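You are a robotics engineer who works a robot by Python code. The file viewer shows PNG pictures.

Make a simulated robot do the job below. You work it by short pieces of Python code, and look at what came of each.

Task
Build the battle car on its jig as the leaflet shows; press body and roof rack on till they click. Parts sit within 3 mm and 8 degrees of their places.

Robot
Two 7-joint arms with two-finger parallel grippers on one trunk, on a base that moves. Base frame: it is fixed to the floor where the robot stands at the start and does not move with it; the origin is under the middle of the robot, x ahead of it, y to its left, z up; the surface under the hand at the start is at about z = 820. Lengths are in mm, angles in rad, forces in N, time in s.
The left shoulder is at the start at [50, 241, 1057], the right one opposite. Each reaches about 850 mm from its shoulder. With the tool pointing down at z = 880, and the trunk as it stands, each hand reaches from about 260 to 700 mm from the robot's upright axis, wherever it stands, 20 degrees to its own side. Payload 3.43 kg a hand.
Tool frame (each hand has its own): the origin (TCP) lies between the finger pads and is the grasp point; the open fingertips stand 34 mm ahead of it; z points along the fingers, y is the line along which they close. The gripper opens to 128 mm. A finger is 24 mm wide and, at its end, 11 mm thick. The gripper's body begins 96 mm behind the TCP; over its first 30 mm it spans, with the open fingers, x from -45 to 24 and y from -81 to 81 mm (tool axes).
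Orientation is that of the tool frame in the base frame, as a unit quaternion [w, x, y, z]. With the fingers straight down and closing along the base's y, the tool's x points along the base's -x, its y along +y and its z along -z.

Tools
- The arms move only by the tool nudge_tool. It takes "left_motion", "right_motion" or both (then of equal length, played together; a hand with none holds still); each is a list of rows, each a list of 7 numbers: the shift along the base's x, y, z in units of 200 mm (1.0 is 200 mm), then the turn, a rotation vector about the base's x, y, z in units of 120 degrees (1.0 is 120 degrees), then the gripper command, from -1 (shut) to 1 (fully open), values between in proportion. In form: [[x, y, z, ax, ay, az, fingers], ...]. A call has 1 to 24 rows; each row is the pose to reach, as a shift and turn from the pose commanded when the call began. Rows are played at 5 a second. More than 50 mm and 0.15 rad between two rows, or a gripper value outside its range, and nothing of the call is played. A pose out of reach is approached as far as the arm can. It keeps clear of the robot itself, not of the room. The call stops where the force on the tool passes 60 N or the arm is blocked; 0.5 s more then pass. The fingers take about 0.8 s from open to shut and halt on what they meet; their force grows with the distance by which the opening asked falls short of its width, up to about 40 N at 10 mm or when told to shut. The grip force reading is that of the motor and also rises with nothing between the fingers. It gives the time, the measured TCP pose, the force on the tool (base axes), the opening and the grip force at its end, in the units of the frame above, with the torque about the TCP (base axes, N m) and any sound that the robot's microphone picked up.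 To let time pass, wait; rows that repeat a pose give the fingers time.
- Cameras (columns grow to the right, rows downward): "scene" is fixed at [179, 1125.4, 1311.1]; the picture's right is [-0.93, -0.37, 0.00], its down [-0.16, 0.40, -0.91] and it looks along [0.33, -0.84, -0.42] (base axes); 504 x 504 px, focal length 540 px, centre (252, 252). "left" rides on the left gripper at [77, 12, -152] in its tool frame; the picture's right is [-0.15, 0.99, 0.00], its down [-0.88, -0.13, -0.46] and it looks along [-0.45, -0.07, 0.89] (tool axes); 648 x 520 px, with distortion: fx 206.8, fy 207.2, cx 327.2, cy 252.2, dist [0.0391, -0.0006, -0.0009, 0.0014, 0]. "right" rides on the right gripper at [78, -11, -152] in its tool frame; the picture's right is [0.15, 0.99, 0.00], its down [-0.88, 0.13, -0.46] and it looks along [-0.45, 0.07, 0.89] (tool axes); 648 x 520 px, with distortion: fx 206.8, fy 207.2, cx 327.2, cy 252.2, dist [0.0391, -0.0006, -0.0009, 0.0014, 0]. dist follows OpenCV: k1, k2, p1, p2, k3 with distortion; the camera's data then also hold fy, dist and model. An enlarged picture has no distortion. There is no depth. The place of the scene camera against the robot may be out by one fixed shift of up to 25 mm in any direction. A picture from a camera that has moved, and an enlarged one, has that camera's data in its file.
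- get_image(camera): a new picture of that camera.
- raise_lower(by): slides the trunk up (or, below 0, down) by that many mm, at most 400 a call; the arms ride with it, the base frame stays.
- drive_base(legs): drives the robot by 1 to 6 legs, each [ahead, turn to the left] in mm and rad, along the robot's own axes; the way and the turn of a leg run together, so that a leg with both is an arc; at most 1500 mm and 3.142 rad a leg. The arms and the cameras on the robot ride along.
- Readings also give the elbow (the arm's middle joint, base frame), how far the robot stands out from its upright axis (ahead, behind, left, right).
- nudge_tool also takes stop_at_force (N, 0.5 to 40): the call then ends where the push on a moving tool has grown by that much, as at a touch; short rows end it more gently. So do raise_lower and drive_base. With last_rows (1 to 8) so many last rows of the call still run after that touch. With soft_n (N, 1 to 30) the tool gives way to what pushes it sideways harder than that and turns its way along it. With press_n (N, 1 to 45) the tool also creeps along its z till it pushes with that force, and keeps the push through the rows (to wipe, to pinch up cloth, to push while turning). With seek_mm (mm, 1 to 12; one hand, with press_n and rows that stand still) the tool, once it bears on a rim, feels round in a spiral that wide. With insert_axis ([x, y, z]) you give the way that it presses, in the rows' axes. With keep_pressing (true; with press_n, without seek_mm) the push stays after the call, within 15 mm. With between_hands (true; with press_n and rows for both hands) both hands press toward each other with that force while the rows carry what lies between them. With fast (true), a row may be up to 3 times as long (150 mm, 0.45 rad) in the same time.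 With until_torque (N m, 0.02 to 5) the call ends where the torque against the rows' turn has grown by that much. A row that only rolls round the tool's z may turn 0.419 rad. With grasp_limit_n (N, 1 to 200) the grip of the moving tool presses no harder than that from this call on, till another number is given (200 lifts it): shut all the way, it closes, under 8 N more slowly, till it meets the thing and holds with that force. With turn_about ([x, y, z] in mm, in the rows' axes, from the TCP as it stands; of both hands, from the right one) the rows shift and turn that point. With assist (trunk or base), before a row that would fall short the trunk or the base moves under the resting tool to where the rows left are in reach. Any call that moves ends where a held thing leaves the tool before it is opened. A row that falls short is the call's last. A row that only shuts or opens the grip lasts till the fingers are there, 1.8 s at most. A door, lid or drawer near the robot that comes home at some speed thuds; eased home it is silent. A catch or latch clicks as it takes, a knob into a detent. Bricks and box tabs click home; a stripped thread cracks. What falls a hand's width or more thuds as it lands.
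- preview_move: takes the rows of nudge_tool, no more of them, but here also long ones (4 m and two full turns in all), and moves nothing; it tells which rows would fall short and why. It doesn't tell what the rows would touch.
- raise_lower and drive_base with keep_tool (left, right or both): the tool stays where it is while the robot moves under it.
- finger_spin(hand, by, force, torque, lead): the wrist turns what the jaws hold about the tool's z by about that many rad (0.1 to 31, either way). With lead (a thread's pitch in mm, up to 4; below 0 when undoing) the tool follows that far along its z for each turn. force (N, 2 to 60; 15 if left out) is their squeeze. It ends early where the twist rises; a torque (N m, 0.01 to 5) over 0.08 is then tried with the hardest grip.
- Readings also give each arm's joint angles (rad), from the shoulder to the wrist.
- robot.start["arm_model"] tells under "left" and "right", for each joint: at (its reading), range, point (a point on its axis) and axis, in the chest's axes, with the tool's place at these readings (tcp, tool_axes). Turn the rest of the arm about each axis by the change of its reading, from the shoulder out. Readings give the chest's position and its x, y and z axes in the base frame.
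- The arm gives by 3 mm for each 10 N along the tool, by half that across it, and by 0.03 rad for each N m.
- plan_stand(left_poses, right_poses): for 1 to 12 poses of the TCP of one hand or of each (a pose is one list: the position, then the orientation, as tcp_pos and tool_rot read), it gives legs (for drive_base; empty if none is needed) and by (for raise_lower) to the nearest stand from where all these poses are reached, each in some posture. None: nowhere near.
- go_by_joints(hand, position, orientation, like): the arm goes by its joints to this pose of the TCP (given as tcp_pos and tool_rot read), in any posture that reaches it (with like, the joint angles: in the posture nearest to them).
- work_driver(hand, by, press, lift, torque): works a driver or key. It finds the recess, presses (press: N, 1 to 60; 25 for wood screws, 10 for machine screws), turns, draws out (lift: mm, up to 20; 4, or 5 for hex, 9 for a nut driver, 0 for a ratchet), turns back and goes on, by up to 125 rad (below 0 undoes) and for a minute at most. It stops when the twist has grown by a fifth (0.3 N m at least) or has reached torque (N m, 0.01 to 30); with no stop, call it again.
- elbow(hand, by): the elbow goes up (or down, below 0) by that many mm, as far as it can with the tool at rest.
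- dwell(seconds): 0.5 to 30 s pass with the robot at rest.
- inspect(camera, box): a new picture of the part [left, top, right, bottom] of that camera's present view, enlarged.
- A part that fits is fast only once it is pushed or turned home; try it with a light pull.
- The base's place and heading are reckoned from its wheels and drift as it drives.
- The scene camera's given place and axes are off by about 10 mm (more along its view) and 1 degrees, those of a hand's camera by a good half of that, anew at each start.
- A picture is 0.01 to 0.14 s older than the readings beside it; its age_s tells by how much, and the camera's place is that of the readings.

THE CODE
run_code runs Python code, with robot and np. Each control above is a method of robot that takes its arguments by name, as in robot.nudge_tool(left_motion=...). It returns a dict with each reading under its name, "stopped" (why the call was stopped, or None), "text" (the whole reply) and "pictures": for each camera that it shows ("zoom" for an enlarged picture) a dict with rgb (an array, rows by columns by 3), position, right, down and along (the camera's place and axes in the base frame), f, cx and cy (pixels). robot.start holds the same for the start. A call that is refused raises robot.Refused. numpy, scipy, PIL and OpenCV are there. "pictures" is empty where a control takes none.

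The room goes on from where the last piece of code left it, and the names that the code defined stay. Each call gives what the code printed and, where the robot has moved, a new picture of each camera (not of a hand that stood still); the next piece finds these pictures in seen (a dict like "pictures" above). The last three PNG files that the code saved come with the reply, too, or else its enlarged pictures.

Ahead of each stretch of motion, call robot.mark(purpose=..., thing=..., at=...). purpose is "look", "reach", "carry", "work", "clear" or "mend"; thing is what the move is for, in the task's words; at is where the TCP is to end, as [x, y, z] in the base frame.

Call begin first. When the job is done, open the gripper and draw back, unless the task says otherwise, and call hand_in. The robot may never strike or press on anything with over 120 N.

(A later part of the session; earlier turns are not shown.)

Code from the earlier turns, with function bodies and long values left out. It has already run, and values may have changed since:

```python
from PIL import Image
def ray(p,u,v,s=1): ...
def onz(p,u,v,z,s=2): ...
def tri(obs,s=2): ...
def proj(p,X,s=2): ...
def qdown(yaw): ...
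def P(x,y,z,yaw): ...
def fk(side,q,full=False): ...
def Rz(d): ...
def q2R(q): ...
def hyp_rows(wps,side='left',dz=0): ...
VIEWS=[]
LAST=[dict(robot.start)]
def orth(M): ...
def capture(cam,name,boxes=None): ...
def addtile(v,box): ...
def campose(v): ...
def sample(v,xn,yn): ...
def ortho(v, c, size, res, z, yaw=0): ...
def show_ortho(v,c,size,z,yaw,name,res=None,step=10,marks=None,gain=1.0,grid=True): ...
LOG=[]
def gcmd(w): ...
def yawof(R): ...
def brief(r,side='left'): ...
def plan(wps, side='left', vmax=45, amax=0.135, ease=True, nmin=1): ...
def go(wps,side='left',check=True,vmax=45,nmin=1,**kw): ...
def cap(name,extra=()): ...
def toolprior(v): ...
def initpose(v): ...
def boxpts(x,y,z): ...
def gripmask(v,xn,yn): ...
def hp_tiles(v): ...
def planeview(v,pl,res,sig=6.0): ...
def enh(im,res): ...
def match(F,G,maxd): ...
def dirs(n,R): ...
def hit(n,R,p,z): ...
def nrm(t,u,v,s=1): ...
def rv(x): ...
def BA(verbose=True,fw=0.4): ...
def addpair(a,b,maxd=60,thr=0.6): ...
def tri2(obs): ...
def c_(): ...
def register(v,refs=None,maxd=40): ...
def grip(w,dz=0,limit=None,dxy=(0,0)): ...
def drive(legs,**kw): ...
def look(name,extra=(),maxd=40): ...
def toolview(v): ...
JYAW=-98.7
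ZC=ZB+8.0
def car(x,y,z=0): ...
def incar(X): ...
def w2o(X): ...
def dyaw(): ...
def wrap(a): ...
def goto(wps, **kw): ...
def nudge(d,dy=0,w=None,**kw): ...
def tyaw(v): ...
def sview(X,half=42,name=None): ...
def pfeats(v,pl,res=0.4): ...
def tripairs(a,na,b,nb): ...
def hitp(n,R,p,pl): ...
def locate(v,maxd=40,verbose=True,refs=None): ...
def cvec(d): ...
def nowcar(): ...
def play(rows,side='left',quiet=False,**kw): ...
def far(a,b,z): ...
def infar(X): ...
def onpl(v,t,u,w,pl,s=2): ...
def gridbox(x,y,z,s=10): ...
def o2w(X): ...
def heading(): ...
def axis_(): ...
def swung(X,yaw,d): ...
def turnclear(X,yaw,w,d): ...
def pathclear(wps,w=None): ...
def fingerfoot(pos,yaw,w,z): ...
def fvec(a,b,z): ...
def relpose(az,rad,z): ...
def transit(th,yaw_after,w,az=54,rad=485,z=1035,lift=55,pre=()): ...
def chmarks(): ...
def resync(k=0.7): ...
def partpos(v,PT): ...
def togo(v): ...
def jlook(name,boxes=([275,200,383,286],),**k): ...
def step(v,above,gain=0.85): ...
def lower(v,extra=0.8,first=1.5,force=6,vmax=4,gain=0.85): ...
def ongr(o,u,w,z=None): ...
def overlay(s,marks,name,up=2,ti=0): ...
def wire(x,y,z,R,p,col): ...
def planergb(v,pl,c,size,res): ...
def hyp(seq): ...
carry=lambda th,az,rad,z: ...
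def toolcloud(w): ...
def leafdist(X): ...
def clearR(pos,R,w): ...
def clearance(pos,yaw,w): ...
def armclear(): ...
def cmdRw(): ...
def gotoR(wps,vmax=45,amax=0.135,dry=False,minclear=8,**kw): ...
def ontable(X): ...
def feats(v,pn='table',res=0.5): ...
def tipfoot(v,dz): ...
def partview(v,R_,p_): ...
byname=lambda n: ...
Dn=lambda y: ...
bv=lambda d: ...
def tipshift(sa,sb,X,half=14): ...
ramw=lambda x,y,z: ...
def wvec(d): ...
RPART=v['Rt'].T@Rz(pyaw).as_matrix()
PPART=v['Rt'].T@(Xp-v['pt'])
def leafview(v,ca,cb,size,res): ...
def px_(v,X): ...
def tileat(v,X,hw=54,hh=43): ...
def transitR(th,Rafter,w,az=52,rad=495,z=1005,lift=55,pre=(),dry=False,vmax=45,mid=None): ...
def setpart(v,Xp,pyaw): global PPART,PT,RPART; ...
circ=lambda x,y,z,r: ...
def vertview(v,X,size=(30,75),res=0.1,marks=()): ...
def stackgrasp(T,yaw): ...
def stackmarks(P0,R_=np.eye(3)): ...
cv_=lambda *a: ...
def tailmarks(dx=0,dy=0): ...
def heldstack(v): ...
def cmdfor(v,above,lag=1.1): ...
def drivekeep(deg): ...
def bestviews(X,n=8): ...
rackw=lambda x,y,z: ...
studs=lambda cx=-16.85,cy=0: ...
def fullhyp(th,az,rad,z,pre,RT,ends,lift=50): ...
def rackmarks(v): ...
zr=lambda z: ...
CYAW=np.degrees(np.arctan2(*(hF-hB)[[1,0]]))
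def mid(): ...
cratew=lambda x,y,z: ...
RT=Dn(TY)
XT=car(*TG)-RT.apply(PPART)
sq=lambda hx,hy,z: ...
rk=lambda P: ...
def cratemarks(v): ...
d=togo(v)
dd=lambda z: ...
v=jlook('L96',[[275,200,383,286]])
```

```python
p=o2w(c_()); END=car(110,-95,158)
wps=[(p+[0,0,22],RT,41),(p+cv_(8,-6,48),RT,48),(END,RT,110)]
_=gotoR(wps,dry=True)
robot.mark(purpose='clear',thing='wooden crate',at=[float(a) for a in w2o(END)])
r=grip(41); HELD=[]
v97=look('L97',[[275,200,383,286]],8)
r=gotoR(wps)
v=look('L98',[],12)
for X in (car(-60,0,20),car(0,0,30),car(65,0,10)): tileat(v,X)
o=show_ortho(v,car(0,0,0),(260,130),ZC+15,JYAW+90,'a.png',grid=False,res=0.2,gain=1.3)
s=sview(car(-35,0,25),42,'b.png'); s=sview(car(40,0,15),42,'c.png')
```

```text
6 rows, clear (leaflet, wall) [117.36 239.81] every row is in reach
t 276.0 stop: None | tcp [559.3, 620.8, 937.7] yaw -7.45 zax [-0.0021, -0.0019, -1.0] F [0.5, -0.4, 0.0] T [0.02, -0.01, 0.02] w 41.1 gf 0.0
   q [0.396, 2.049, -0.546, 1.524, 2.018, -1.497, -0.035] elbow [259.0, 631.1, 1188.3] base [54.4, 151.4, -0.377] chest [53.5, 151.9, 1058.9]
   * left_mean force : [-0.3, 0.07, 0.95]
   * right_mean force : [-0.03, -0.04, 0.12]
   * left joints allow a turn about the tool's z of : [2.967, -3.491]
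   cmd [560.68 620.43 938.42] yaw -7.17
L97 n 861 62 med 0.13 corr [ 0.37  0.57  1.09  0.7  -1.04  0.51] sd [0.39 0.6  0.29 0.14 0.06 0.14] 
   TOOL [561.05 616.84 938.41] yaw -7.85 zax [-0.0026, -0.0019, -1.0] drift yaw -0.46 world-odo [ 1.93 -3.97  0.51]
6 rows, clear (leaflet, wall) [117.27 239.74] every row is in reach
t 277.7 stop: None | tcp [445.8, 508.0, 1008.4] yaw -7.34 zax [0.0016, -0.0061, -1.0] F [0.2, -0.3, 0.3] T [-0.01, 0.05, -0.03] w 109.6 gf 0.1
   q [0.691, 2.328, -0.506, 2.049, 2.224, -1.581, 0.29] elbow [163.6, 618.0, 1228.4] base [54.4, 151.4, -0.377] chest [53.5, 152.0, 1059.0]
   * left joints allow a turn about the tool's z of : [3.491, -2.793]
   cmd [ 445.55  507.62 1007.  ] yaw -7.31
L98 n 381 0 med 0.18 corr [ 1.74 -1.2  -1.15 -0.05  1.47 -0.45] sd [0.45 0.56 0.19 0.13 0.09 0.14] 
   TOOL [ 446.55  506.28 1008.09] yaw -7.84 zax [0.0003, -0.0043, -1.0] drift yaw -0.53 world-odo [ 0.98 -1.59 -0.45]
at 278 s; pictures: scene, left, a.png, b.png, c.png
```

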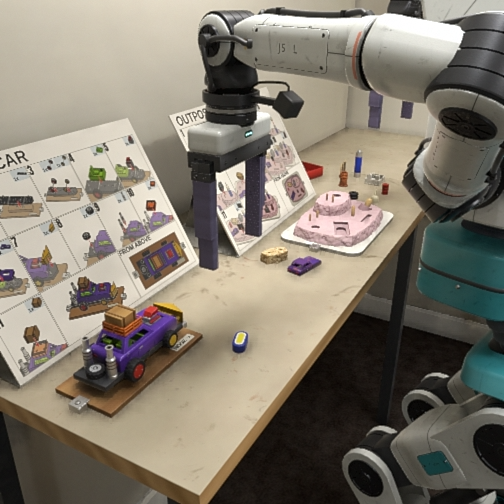

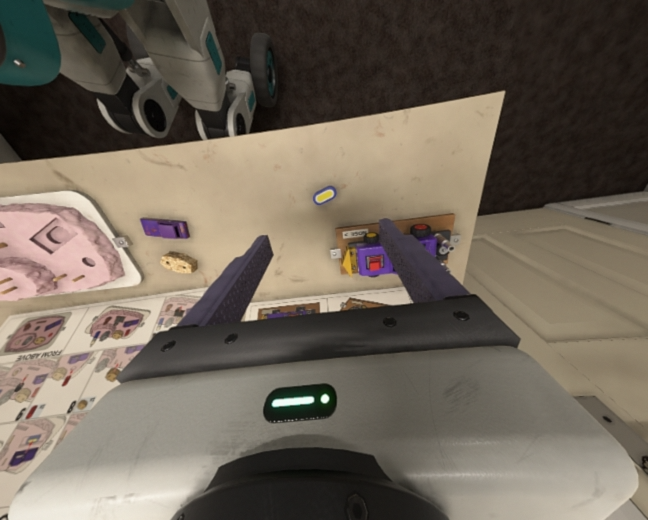

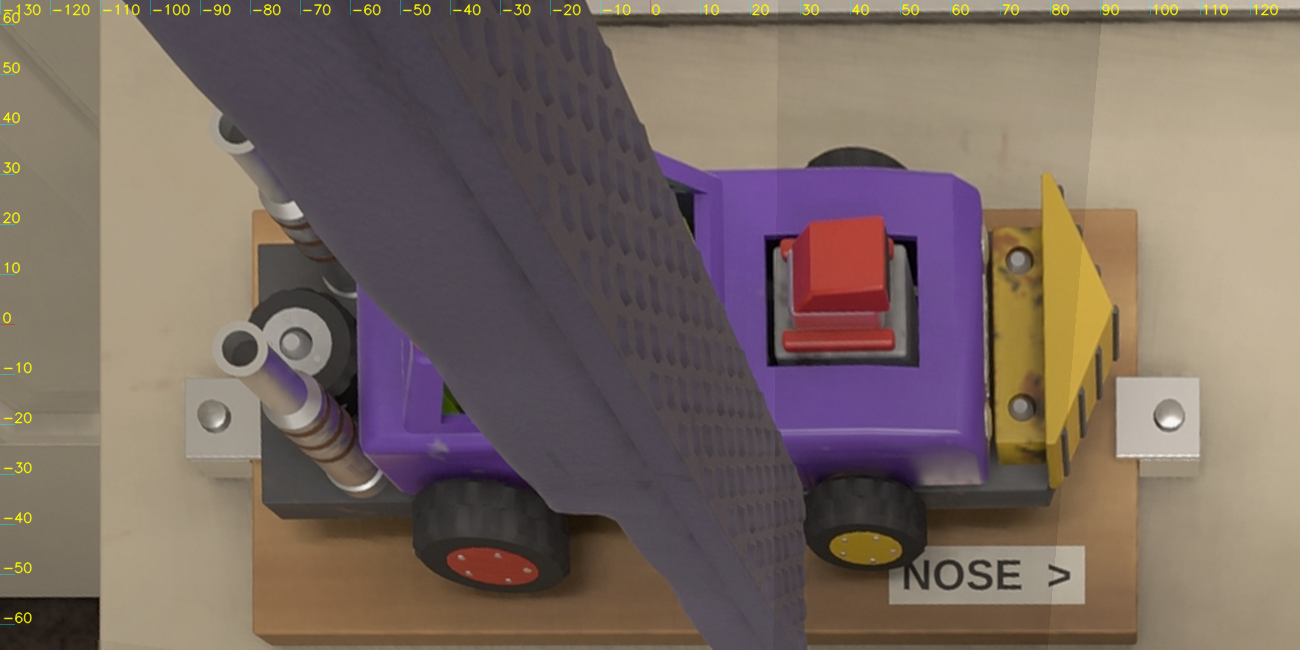

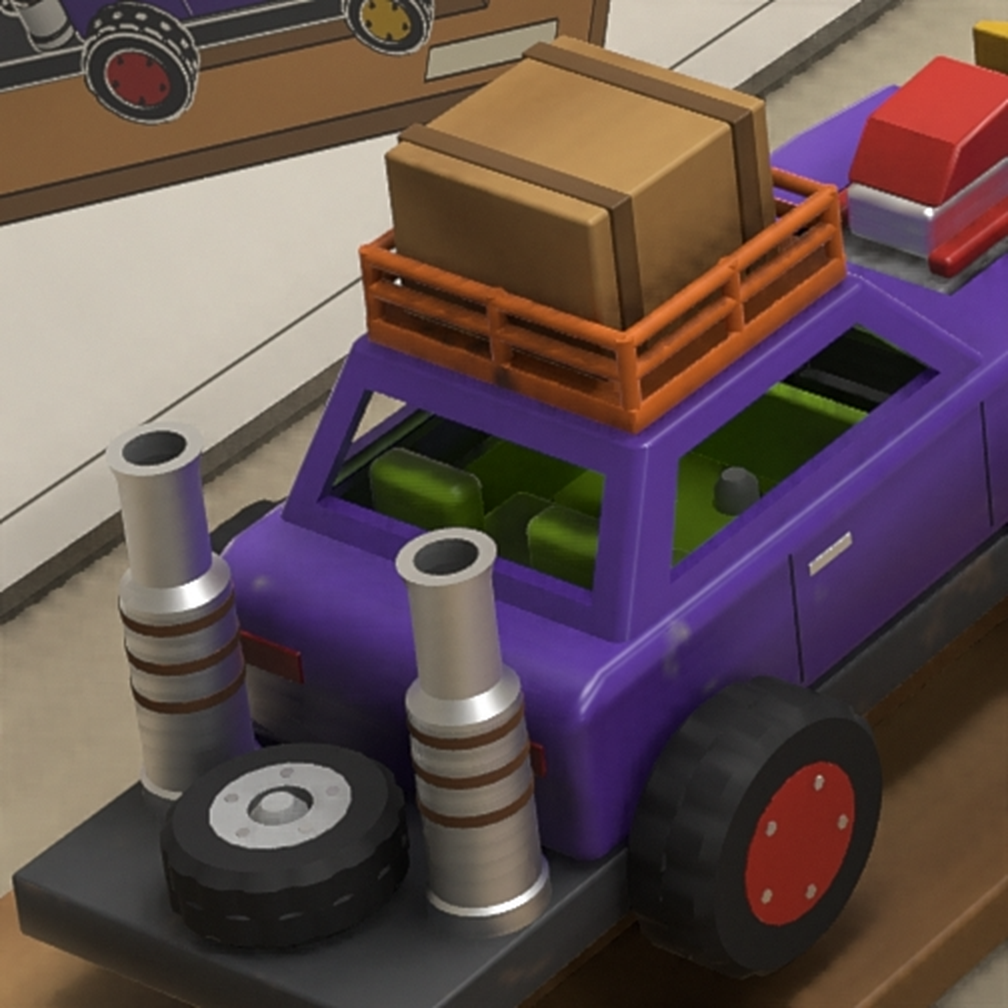

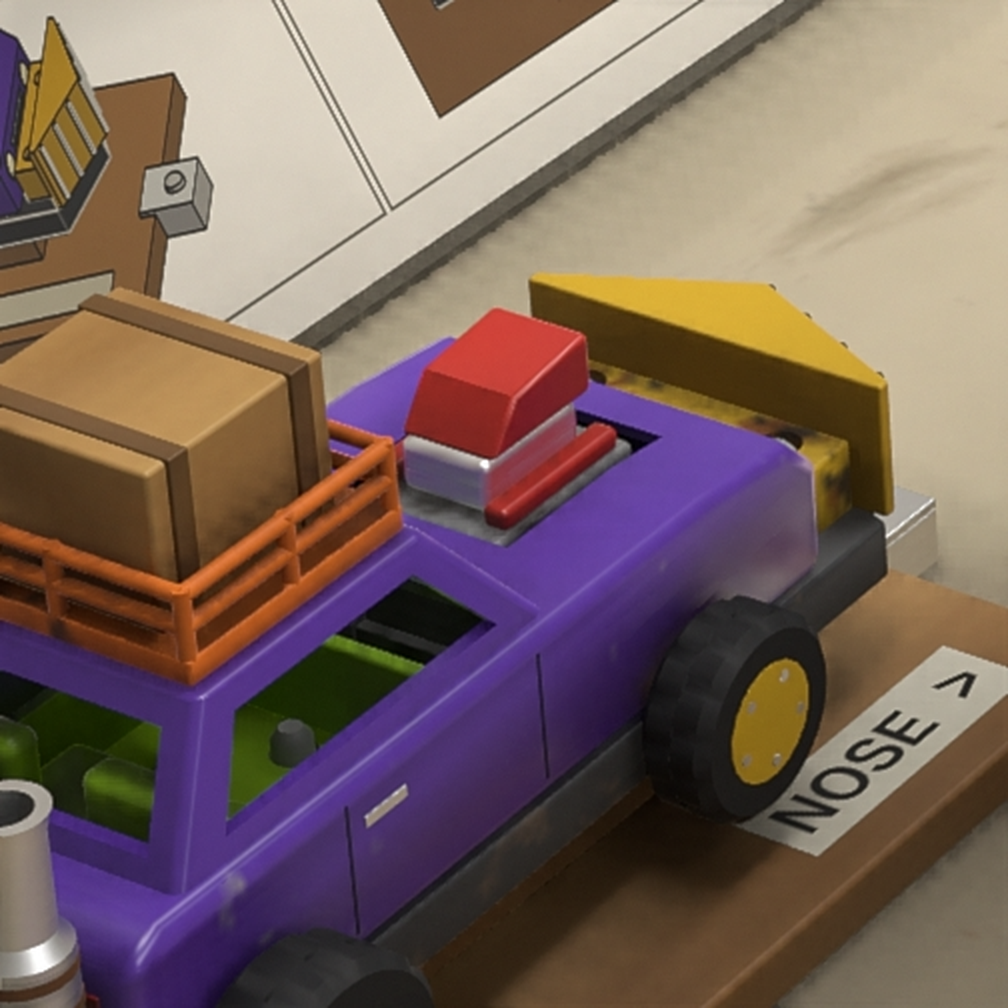

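```python
Image.fromarray(leafview([a for a in VIEWS if a['id']==2][0],0,16,(425,305),0.33)).save('a.png')
o=show_ortho(v97,car(-17,0,0),(60,50),ZC+63.5,JYAW+90,'b.png',marks=[(rk(sq(14.4,14.4,23.4)),(255,0,0))],grid=False,res=0.08,gain=1.3)
now=robot.get_image(camera='scene')['pictures']['scene']['rgb']; st=robot.start['pictures']['scene']['rgb']
Image.fromarray(np.hstack([st,now])).resize((1310,655),Image.LANCZOS).save('c.png')
print([ (l[2]['clock'],l[2].get('heard')) for l in LOG if l[2].get('heard')])
print([ (l[2]['clock'],l[2]['stopped'][:70]) for l in LOG if l[2].get('stopped')])
```

```text
[(152.5, 'snap'), (252.1, 'snap')]
[(22.5, 'stopped in row 6 (left hand): the force on the tool changed by as much'), (45.6, 'stopped in row 7 (left hand): the force on the tool changed by as much'), (178.1, 'stopped in row 5 (left hand): the force on the tool changed by as much'), (229.5, 'stopped in row 6 (left hand): the force on the tool changed by as much')]
at 278 s; pictures: a.png, b.png, c.png
```

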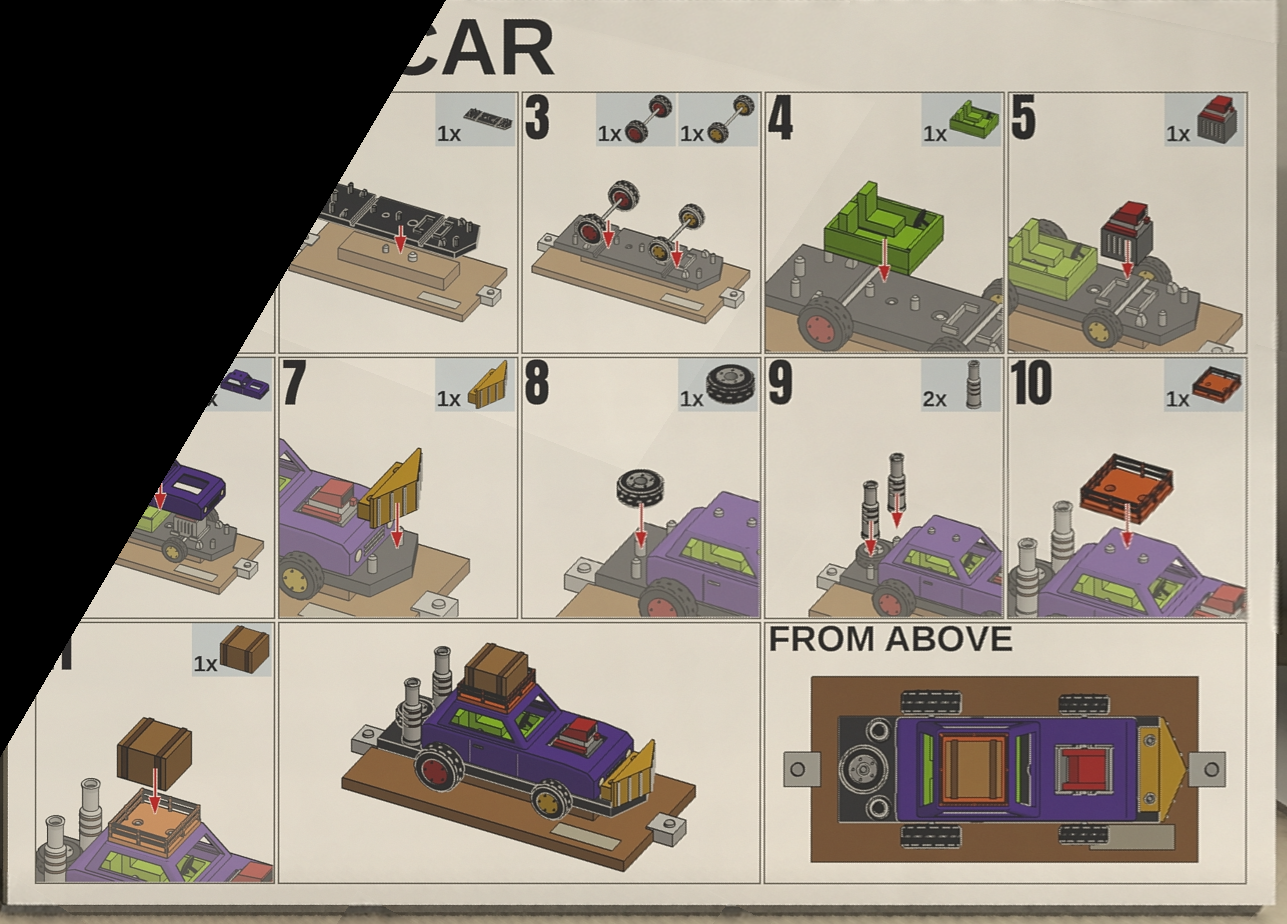

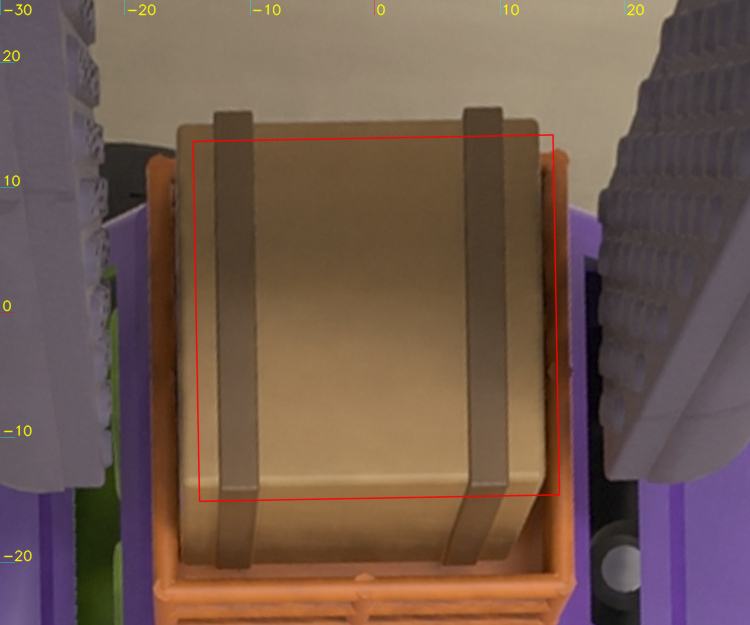

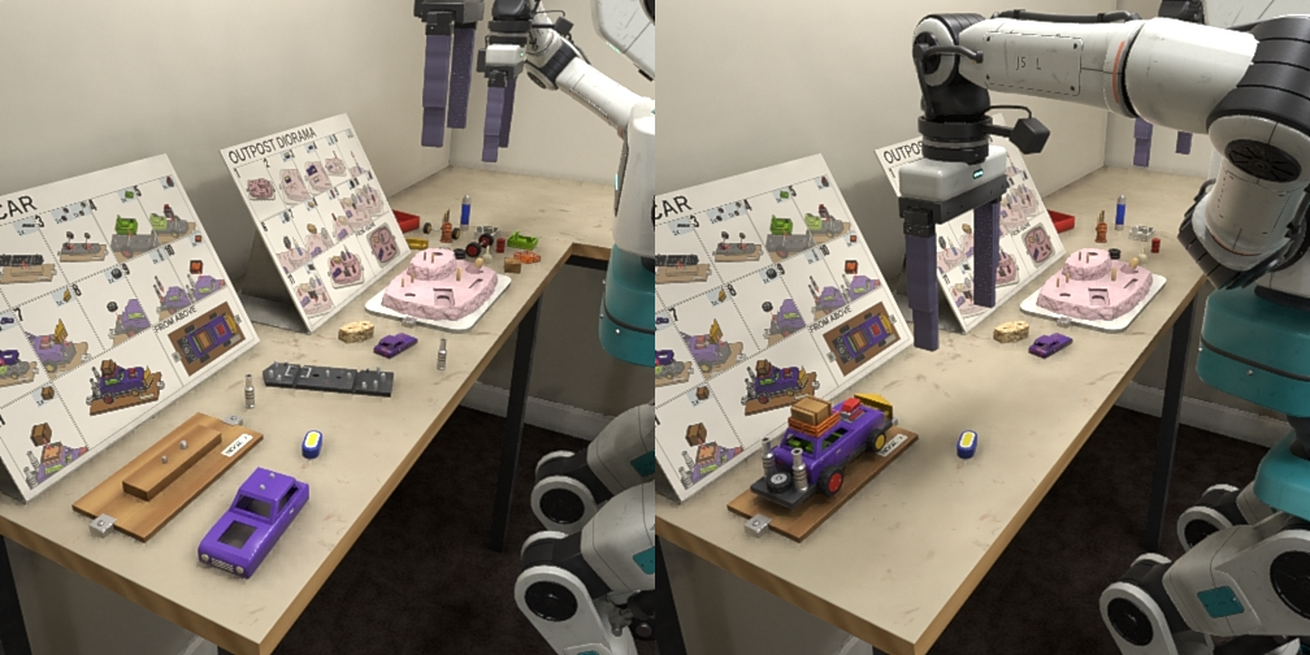

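Request:
hand_in()

```text
Handed in.
```

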